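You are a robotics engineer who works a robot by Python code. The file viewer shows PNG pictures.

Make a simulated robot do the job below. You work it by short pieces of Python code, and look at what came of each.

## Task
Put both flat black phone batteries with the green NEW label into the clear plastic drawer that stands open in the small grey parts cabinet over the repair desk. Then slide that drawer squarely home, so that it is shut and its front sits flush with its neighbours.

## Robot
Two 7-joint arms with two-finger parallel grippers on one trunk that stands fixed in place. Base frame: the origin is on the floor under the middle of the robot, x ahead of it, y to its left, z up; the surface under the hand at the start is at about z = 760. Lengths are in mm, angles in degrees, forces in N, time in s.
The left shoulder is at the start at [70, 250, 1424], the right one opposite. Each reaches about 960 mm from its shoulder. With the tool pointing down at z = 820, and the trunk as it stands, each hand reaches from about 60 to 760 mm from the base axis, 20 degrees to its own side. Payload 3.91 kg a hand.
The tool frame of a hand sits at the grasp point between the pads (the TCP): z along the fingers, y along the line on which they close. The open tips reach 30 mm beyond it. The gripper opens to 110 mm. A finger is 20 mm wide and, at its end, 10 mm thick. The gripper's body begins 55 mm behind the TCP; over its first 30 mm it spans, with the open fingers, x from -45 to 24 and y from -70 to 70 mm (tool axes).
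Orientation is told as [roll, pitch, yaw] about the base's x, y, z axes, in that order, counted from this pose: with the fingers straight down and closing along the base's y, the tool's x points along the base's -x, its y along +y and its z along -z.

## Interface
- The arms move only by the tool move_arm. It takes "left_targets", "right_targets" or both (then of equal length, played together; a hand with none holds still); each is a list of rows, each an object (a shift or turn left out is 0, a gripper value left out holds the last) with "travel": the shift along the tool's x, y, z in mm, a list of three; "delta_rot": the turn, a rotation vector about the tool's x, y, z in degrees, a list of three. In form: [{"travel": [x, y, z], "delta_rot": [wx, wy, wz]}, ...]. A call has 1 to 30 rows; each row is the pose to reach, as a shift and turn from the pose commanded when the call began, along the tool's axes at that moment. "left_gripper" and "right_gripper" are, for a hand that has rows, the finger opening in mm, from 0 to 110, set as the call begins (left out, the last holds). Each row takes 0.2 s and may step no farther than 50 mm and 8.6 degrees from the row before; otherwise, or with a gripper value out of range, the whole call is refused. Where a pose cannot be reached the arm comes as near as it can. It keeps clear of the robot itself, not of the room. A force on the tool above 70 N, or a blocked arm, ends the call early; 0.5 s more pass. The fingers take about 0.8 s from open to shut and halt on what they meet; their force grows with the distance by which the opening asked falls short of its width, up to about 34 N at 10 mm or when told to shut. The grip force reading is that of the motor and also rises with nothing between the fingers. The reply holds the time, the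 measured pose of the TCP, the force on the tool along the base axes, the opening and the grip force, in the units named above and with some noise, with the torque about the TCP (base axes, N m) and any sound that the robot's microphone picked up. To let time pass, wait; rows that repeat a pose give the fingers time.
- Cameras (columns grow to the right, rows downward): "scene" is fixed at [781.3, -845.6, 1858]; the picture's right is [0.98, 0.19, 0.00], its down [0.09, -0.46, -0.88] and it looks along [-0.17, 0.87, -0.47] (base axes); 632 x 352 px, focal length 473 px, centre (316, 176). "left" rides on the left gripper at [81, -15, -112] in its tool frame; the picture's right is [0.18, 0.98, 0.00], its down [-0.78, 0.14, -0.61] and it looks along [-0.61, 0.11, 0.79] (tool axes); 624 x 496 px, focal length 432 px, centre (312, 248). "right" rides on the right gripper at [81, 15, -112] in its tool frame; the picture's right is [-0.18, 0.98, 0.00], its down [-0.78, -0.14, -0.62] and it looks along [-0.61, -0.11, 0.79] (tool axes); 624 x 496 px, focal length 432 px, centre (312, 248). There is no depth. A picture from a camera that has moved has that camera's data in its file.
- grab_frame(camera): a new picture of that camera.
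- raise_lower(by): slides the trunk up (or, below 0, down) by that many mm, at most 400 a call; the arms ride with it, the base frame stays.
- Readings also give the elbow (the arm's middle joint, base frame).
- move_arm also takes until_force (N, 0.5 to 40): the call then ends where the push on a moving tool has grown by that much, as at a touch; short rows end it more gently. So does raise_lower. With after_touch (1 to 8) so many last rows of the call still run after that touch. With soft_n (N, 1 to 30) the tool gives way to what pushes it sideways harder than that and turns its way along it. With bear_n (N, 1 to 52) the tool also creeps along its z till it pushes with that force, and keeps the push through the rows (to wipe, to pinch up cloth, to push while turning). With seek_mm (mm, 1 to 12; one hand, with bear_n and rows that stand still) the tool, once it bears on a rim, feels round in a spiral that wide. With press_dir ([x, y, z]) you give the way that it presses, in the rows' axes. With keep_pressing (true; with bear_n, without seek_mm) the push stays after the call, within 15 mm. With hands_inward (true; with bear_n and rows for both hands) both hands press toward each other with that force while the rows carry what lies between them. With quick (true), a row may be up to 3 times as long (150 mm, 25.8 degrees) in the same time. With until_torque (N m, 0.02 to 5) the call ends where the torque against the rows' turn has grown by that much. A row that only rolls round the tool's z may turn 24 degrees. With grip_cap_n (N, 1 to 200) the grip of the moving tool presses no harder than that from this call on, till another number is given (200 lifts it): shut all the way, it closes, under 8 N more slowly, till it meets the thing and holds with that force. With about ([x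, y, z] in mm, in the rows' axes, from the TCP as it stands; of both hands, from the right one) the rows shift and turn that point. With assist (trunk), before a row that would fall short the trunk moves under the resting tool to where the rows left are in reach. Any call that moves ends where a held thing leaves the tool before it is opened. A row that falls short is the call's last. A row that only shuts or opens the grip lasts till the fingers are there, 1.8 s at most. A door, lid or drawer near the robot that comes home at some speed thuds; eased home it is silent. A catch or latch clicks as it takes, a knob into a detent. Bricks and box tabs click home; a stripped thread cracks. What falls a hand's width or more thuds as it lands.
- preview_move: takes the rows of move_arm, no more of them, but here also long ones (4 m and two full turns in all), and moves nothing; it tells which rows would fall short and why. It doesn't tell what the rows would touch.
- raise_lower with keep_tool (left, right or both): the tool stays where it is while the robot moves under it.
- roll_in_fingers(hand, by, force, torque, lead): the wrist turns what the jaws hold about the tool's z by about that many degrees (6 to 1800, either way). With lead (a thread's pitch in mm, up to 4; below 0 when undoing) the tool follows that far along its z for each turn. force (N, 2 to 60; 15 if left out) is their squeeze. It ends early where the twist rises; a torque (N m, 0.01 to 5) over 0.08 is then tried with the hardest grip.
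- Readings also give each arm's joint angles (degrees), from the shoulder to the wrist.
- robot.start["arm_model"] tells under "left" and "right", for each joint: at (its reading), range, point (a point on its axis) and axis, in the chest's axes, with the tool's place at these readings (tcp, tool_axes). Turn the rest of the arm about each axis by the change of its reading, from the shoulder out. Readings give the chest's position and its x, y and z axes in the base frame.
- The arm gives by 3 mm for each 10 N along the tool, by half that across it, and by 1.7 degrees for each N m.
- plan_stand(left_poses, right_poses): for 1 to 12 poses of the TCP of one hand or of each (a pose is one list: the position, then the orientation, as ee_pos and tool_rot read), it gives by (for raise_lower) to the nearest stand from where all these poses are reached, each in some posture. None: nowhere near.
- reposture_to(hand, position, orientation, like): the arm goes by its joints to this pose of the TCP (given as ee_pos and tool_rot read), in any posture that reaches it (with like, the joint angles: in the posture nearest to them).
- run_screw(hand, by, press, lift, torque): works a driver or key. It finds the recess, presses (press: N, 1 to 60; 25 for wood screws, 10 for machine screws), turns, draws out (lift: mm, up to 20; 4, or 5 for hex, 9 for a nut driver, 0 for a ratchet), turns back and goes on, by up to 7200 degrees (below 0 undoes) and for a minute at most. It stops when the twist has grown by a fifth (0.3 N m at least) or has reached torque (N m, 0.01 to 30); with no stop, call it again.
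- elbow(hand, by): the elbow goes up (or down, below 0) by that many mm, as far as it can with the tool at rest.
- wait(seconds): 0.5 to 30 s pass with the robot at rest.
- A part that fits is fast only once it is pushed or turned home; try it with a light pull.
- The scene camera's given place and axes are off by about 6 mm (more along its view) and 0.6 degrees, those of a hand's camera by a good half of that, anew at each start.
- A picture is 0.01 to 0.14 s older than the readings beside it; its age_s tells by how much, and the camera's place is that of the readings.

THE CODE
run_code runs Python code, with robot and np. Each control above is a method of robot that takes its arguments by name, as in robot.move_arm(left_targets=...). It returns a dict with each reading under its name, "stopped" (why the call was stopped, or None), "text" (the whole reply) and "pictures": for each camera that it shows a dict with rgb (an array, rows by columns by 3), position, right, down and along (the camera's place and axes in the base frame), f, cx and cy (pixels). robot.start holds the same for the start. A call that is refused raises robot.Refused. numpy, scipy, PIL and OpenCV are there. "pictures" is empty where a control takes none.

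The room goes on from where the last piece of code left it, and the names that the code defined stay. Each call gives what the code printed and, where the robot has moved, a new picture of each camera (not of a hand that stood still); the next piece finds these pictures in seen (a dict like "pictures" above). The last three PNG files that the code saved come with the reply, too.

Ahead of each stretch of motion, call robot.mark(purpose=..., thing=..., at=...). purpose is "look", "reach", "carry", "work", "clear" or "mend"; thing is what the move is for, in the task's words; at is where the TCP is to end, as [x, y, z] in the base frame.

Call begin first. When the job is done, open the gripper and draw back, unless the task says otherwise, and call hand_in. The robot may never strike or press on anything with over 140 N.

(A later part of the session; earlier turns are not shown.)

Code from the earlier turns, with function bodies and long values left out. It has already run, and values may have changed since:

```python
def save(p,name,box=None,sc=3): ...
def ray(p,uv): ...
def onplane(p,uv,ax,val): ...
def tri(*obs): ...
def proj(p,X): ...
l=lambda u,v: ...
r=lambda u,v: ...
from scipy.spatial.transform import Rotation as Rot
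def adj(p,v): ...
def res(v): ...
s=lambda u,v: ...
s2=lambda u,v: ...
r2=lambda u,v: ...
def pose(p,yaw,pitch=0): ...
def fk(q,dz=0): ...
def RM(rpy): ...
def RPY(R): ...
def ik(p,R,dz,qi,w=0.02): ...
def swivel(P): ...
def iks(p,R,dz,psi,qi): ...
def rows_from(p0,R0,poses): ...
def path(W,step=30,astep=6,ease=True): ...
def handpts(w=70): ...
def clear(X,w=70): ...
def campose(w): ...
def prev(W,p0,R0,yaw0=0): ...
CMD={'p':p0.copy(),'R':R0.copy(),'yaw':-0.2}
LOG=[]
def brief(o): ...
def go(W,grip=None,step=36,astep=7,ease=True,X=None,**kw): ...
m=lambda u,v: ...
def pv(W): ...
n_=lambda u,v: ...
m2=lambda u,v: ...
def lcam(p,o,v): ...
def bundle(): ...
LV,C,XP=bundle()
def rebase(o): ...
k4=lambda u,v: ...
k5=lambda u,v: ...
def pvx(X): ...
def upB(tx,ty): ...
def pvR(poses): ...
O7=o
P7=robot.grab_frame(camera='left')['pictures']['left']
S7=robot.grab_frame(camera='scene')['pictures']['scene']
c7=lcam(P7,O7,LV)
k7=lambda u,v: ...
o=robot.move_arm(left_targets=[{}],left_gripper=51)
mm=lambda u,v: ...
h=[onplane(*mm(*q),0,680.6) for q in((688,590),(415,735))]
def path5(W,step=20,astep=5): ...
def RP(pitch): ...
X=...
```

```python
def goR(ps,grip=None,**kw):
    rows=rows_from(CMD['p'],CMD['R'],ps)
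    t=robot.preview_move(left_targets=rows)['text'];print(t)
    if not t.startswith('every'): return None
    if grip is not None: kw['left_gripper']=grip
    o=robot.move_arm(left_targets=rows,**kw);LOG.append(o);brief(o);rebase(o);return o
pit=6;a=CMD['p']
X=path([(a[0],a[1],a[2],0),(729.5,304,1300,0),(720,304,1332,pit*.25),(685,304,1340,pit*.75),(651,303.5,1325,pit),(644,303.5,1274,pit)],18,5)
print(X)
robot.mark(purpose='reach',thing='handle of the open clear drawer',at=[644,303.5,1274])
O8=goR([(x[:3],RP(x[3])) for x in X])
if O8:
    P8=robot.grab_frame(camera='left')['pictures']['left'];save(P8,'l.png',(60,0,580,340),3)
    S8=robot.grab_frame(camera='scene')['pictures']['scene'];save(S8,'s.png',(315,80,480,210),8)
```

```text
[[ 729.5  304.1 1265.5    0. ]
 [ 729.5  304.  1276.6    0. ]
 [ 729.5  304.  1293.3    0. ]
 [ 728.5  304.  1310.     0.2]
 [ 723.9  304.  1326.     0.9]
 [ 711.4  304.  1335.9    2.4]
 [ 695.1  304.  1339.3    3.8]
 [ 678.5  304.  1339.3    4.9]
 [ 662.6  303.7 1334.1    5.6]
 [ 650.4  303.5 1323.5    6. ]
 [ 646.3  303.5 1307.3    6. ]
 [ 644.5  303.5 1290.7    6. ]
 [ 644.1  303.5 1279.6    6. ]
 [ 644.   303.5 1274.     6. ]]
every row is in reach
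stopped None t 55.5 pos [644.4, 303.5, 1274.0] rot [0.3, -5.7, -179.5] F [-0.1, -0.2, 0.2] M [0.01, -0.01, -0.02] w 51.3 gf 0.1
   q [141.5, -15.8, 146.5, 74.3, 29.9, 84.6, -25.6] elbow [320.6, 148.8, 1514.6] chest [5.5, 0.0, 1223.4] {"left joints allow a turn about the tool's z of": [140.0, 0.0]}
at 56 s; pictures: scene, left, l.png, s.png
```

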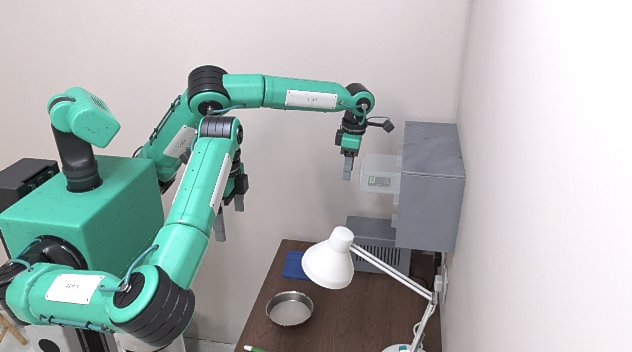

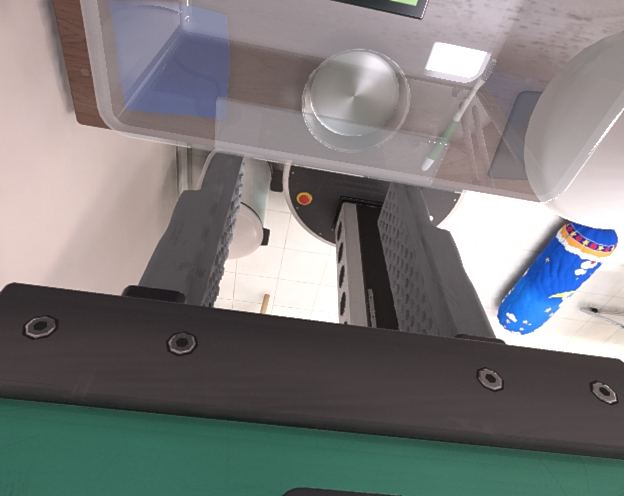

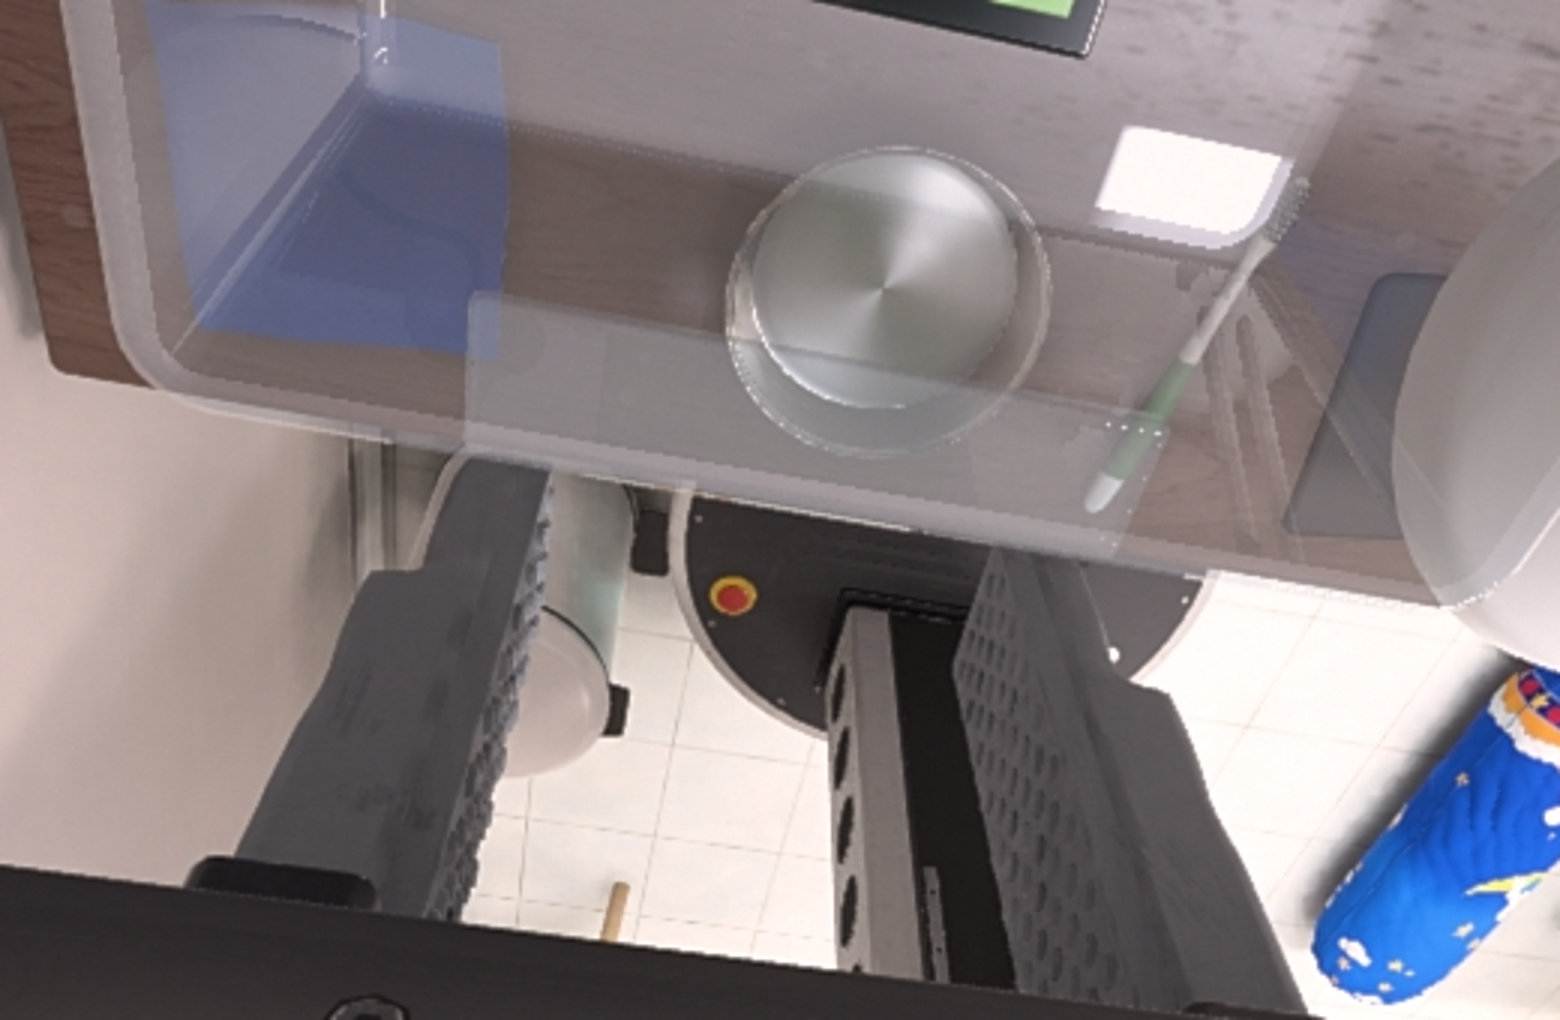

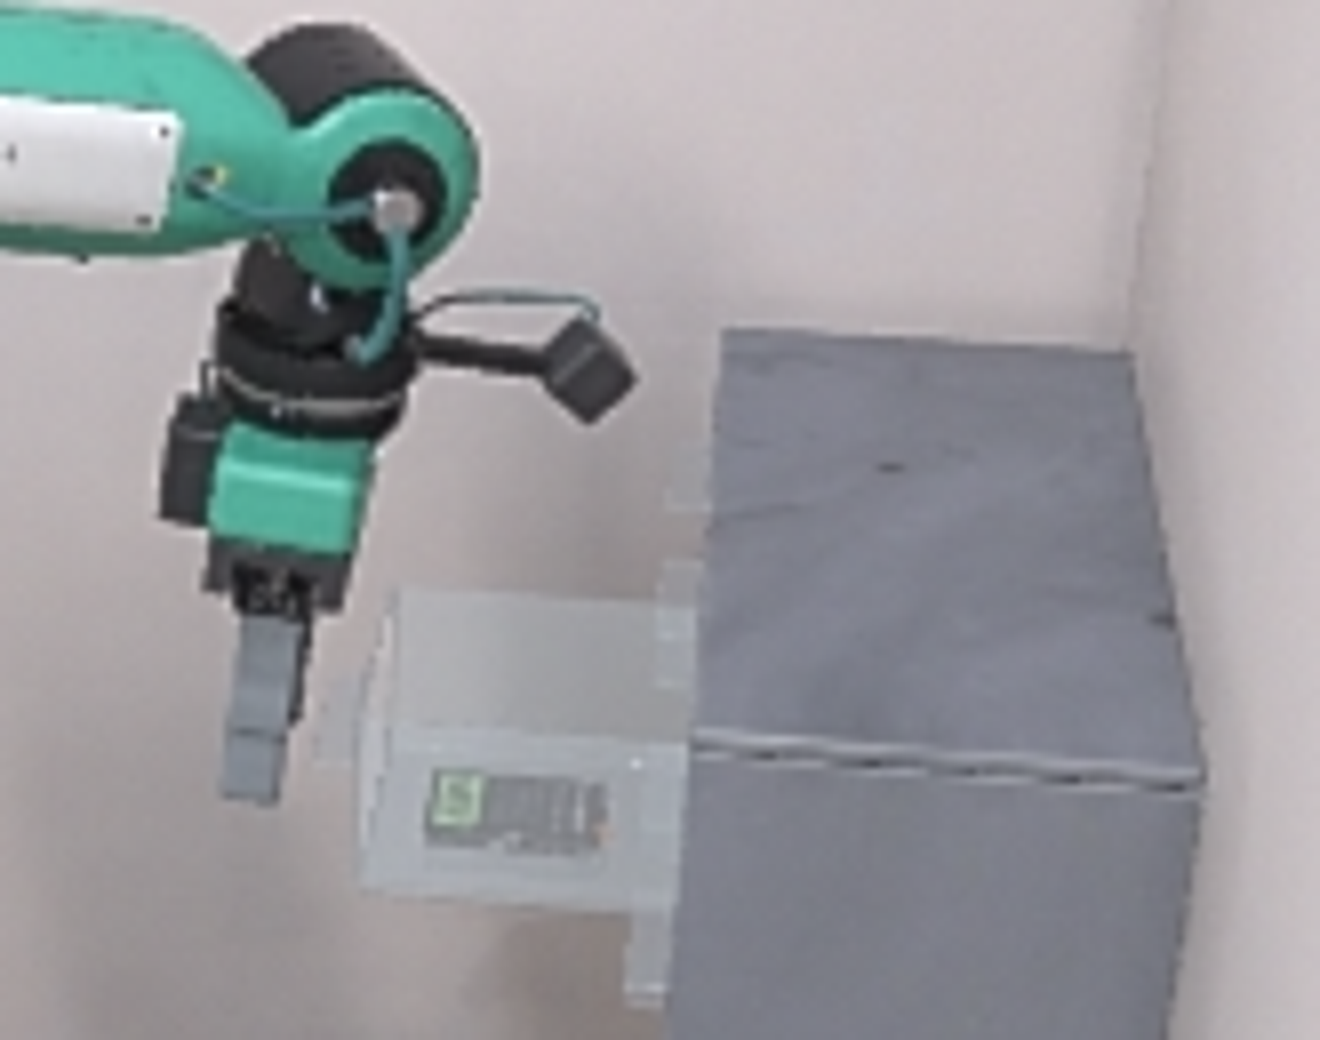

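```python
c8=lcam(P8,O8,LV);k8=lambda u,v:(c8,(60+u/3,v/3))
hh=[onplane(*k8(*q),0,681) for q in((470,290),(1170,405))];print(hh)
yc=float(np.clip((hh[0][1]+hh[1][1])/2,302.5,304.5))
CMD['R']=Rot.from_matrix([CMD['R'],RP(6)]).mean().as_matrix()
xs=list(np.arange(646.5,657.6,2.2))+list(np.linspace(663,753,12))+list(np.arange(755.5,772,1.5))
print(len(xs),yc)
ps=[((x,yc,1274+3*np.clip((x-657)/105,0,1)),CMD['R']) for x in xs]
robot.mark(purpose='work',thing='slide the clear drawer home',at=[764,yc,1277])
O9=goR(ps,grip=28,until_force=6)
if O9:
    print(O9['text'][-500:])
    P9=robot.grab_frame(camera='left')['pictures']['left'];save(P9,'l.png',(0,0,624,380),2.5)
    S9=robot.grab_frame(camera='scene')['pictures']['scene'];save(S9,'s.png',(350,90,480,260),8)
```

```text
[array([ 681. ,  336. , 1264.8]), array([ 681. ,  271.9, 1262. ])]
29 303.98522160195887
every row is in reach
stopped stopped in row 27 (left hand): the force on the tool changed by as much as was asked; the commanded pose now lies on the row's line, as far along as the tool got t 62.8 pos [764.3, 304.0, 1276.9] rot [0.2, -5.9, -179.6] F [-1.8, -0.9, -0.5] M [0.0, 0.03, -0.01] w 28.1 gf 0.0
   q [118.3, -8.3, 127.0, 32.2, 47.3, 103.8, -17.5] elbow [427.0, 209.2, 1403.5] chest [5.7, 0.0, 1224.3] {"left joints allow a turn about the tool's z of": [160.0, -190.0], 'heard': 'click', 'stopped in row 27 (left hand)': "the force on the tool changed by as much as was asked; the commanded pose now lies on the row's line, as far along as the tool got"}
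ht_joint angles: [109.2, 20.5, -68.6, 106.9, -63.2, 110.1, -85.4]
right_elbow: [429.1, -371.3, 1358.4]
left joints allow a turn about the tool's z of: [160.0, -190.0]
trunk travel left (down, up): [-659.0, 281.0]
chest position: [5.7, 0.0, 1224.3]
chest axes: [[1.0, 0.0, -0.0042], [0.0, 1.0, 0.0001], [0.0042, -0.0001, 1.0]]
heard: click
stopped in row 27 (left hand): the force on the tool changed by as much as was asked; the commanded pose now lies on the row's line, as far along as the tool got
at 63 s; pictures: scene, left, l.png, s.png
```

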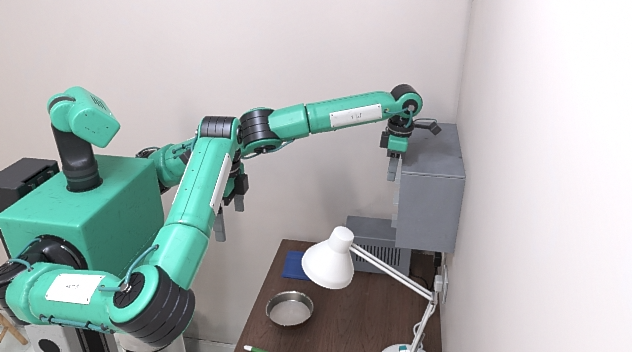

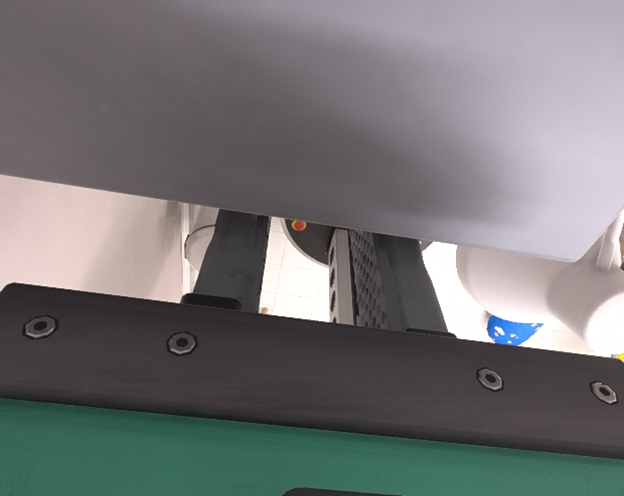

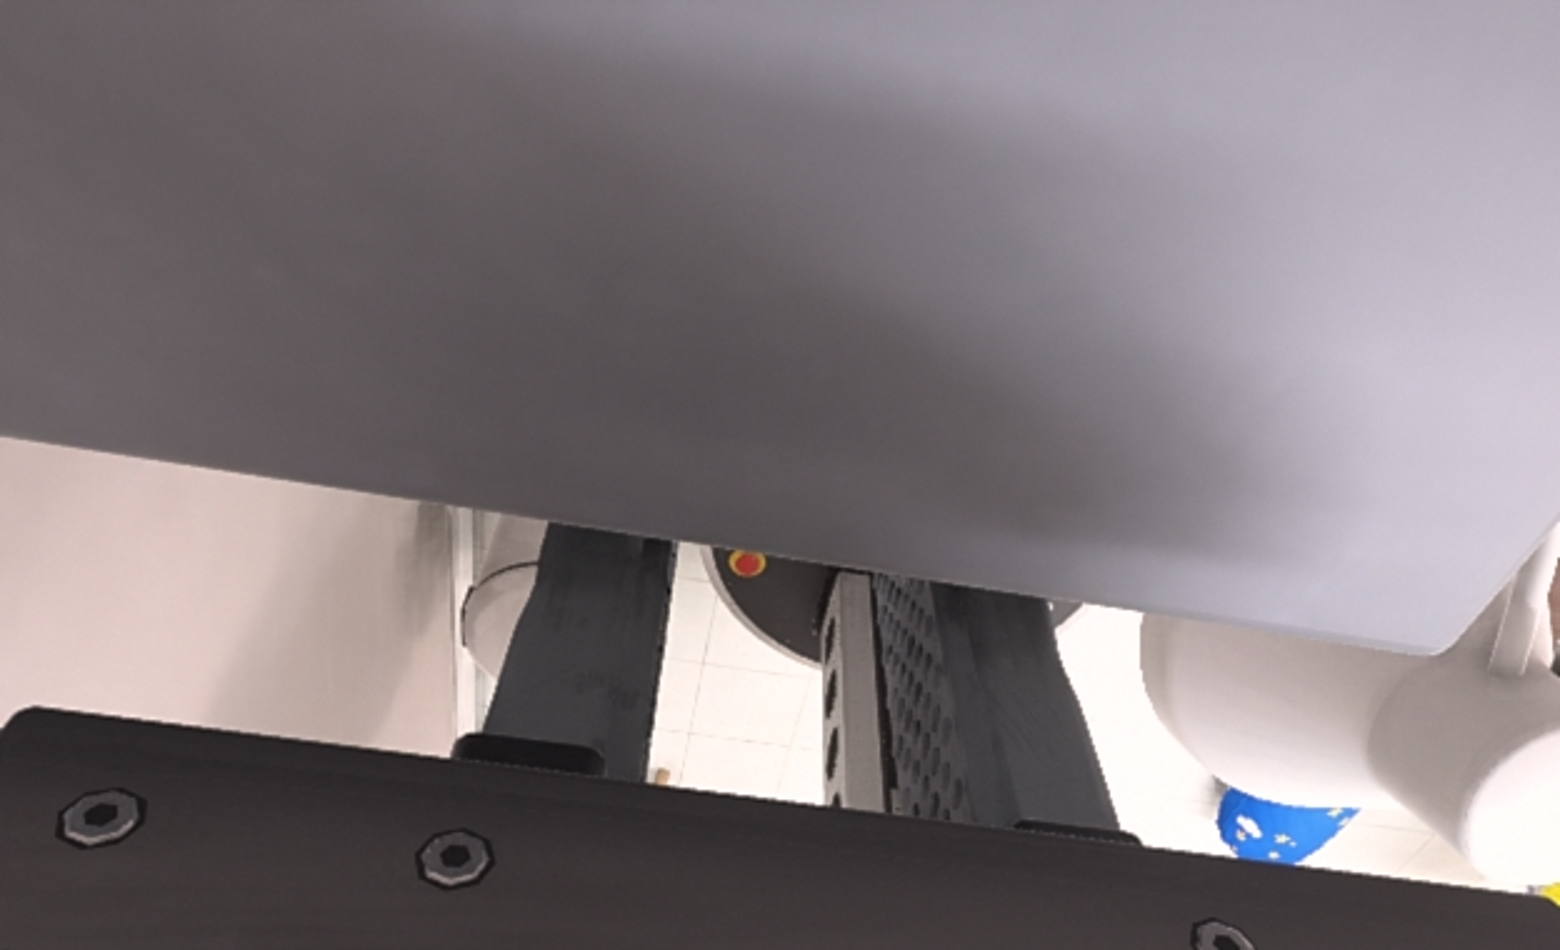

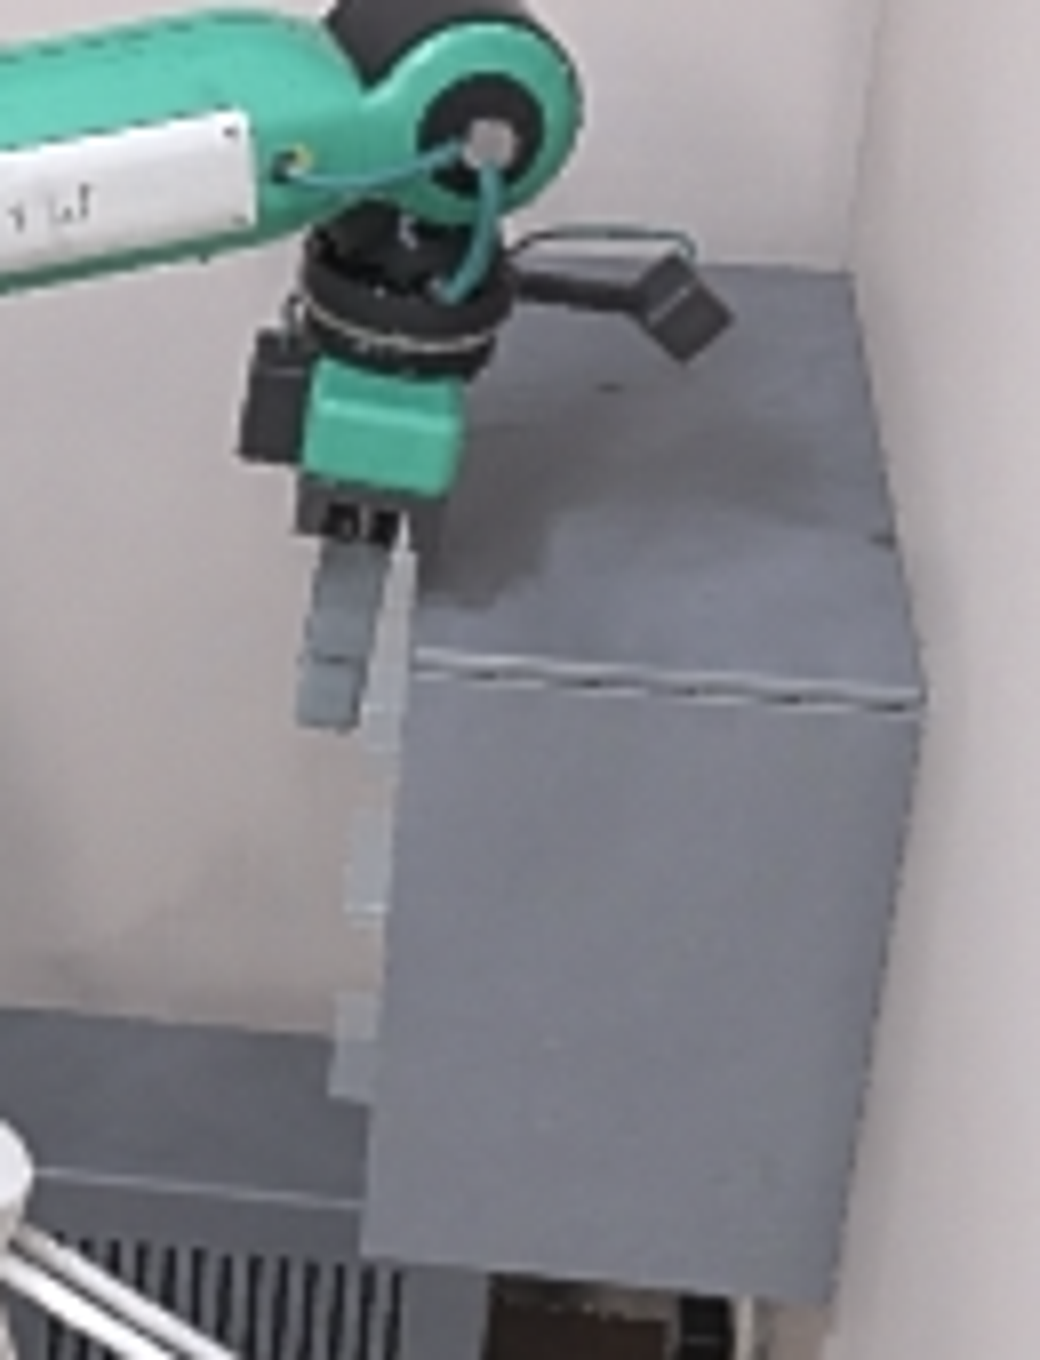

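```python
a=CMD['p']
X=path([(a[0],a[1],a[2],0),(735,305,1280,0),(665,335,1305,0)],20,5)
robot.mark(purpose='clear',thing='shut clear drawer',at=[665,335,1305])
O10=goR([(x[:3],CMD['R']) for x in X],grip=90)
im=np.mean([robot.grab_frame(camera='scene')['pictures']['scene']['rgb'].astype(float) for _ in range(6)],0)
save({'rgb':np.clip((im-100)*2.3,0,255).astype(np.uint8)},'s.png',(372,118,432,252),10)
```

```text
every row is in reach
stopped None t 64.9 pos [664.3, 334.2, 1305.3] rot [0.2, -5.5, -179.6] F [0.6, 0.1, 0.3] M [0.02, 0.01, 0.03] w 89.6 gf 0.0
   q [132.5, -18.1, 126.9, 65.1, 42.9, 95.7, -33.7] elbow [362.9, 141.9, 1477.2] chest [5.8, 0.0, 1224.0] {"left joints allow a turn about the tool's z of": [140.0, 0.0]}
at 65 s; pictures: scene, left, s.png
```

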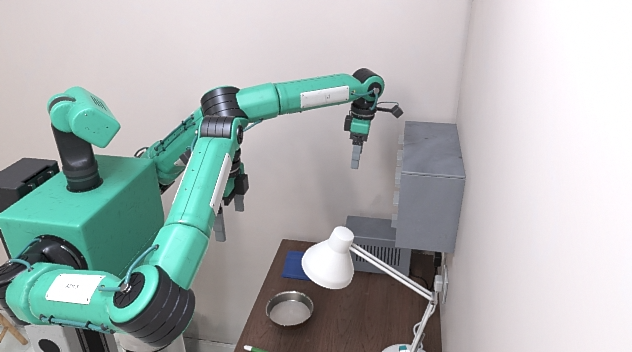

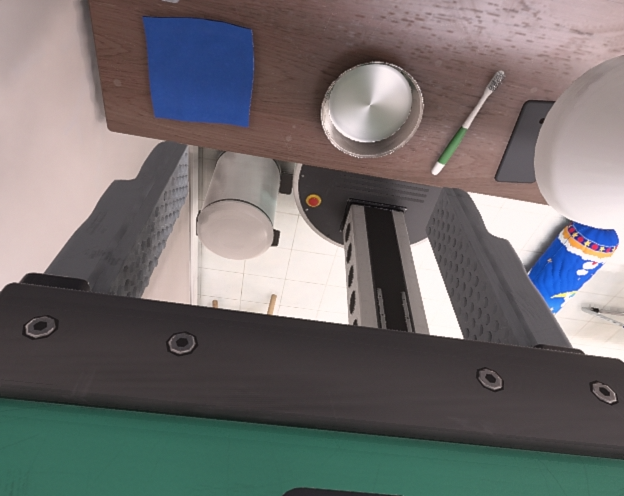

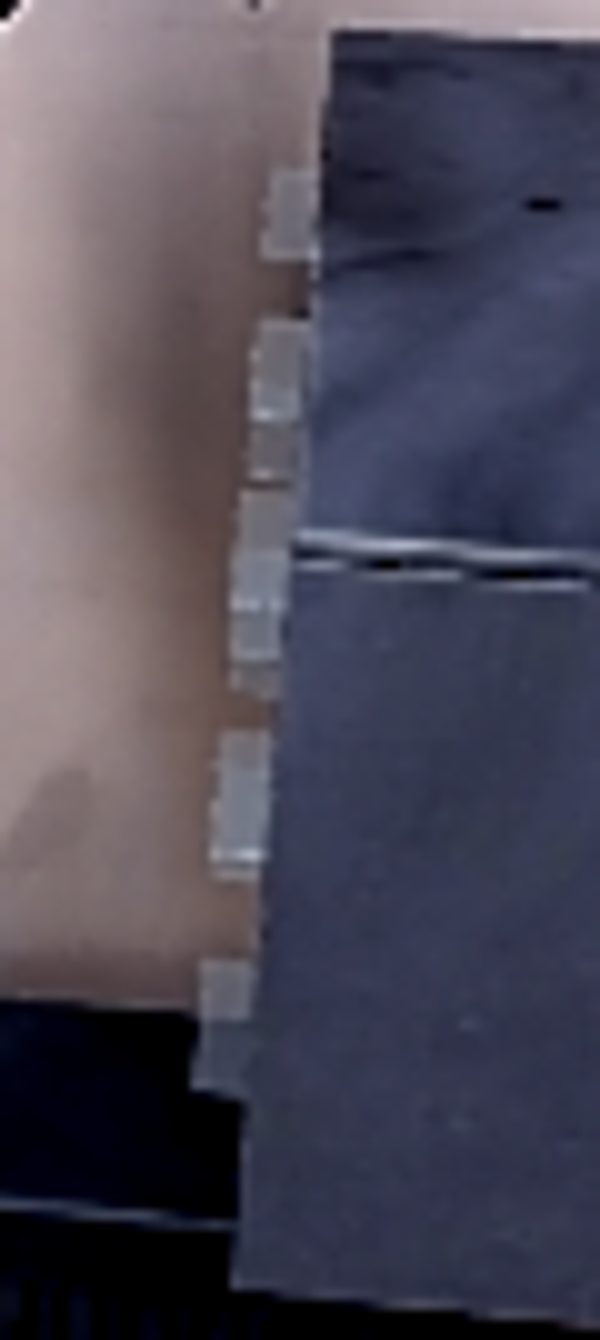

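Request:
hand_in()

```text
Handed in.
```

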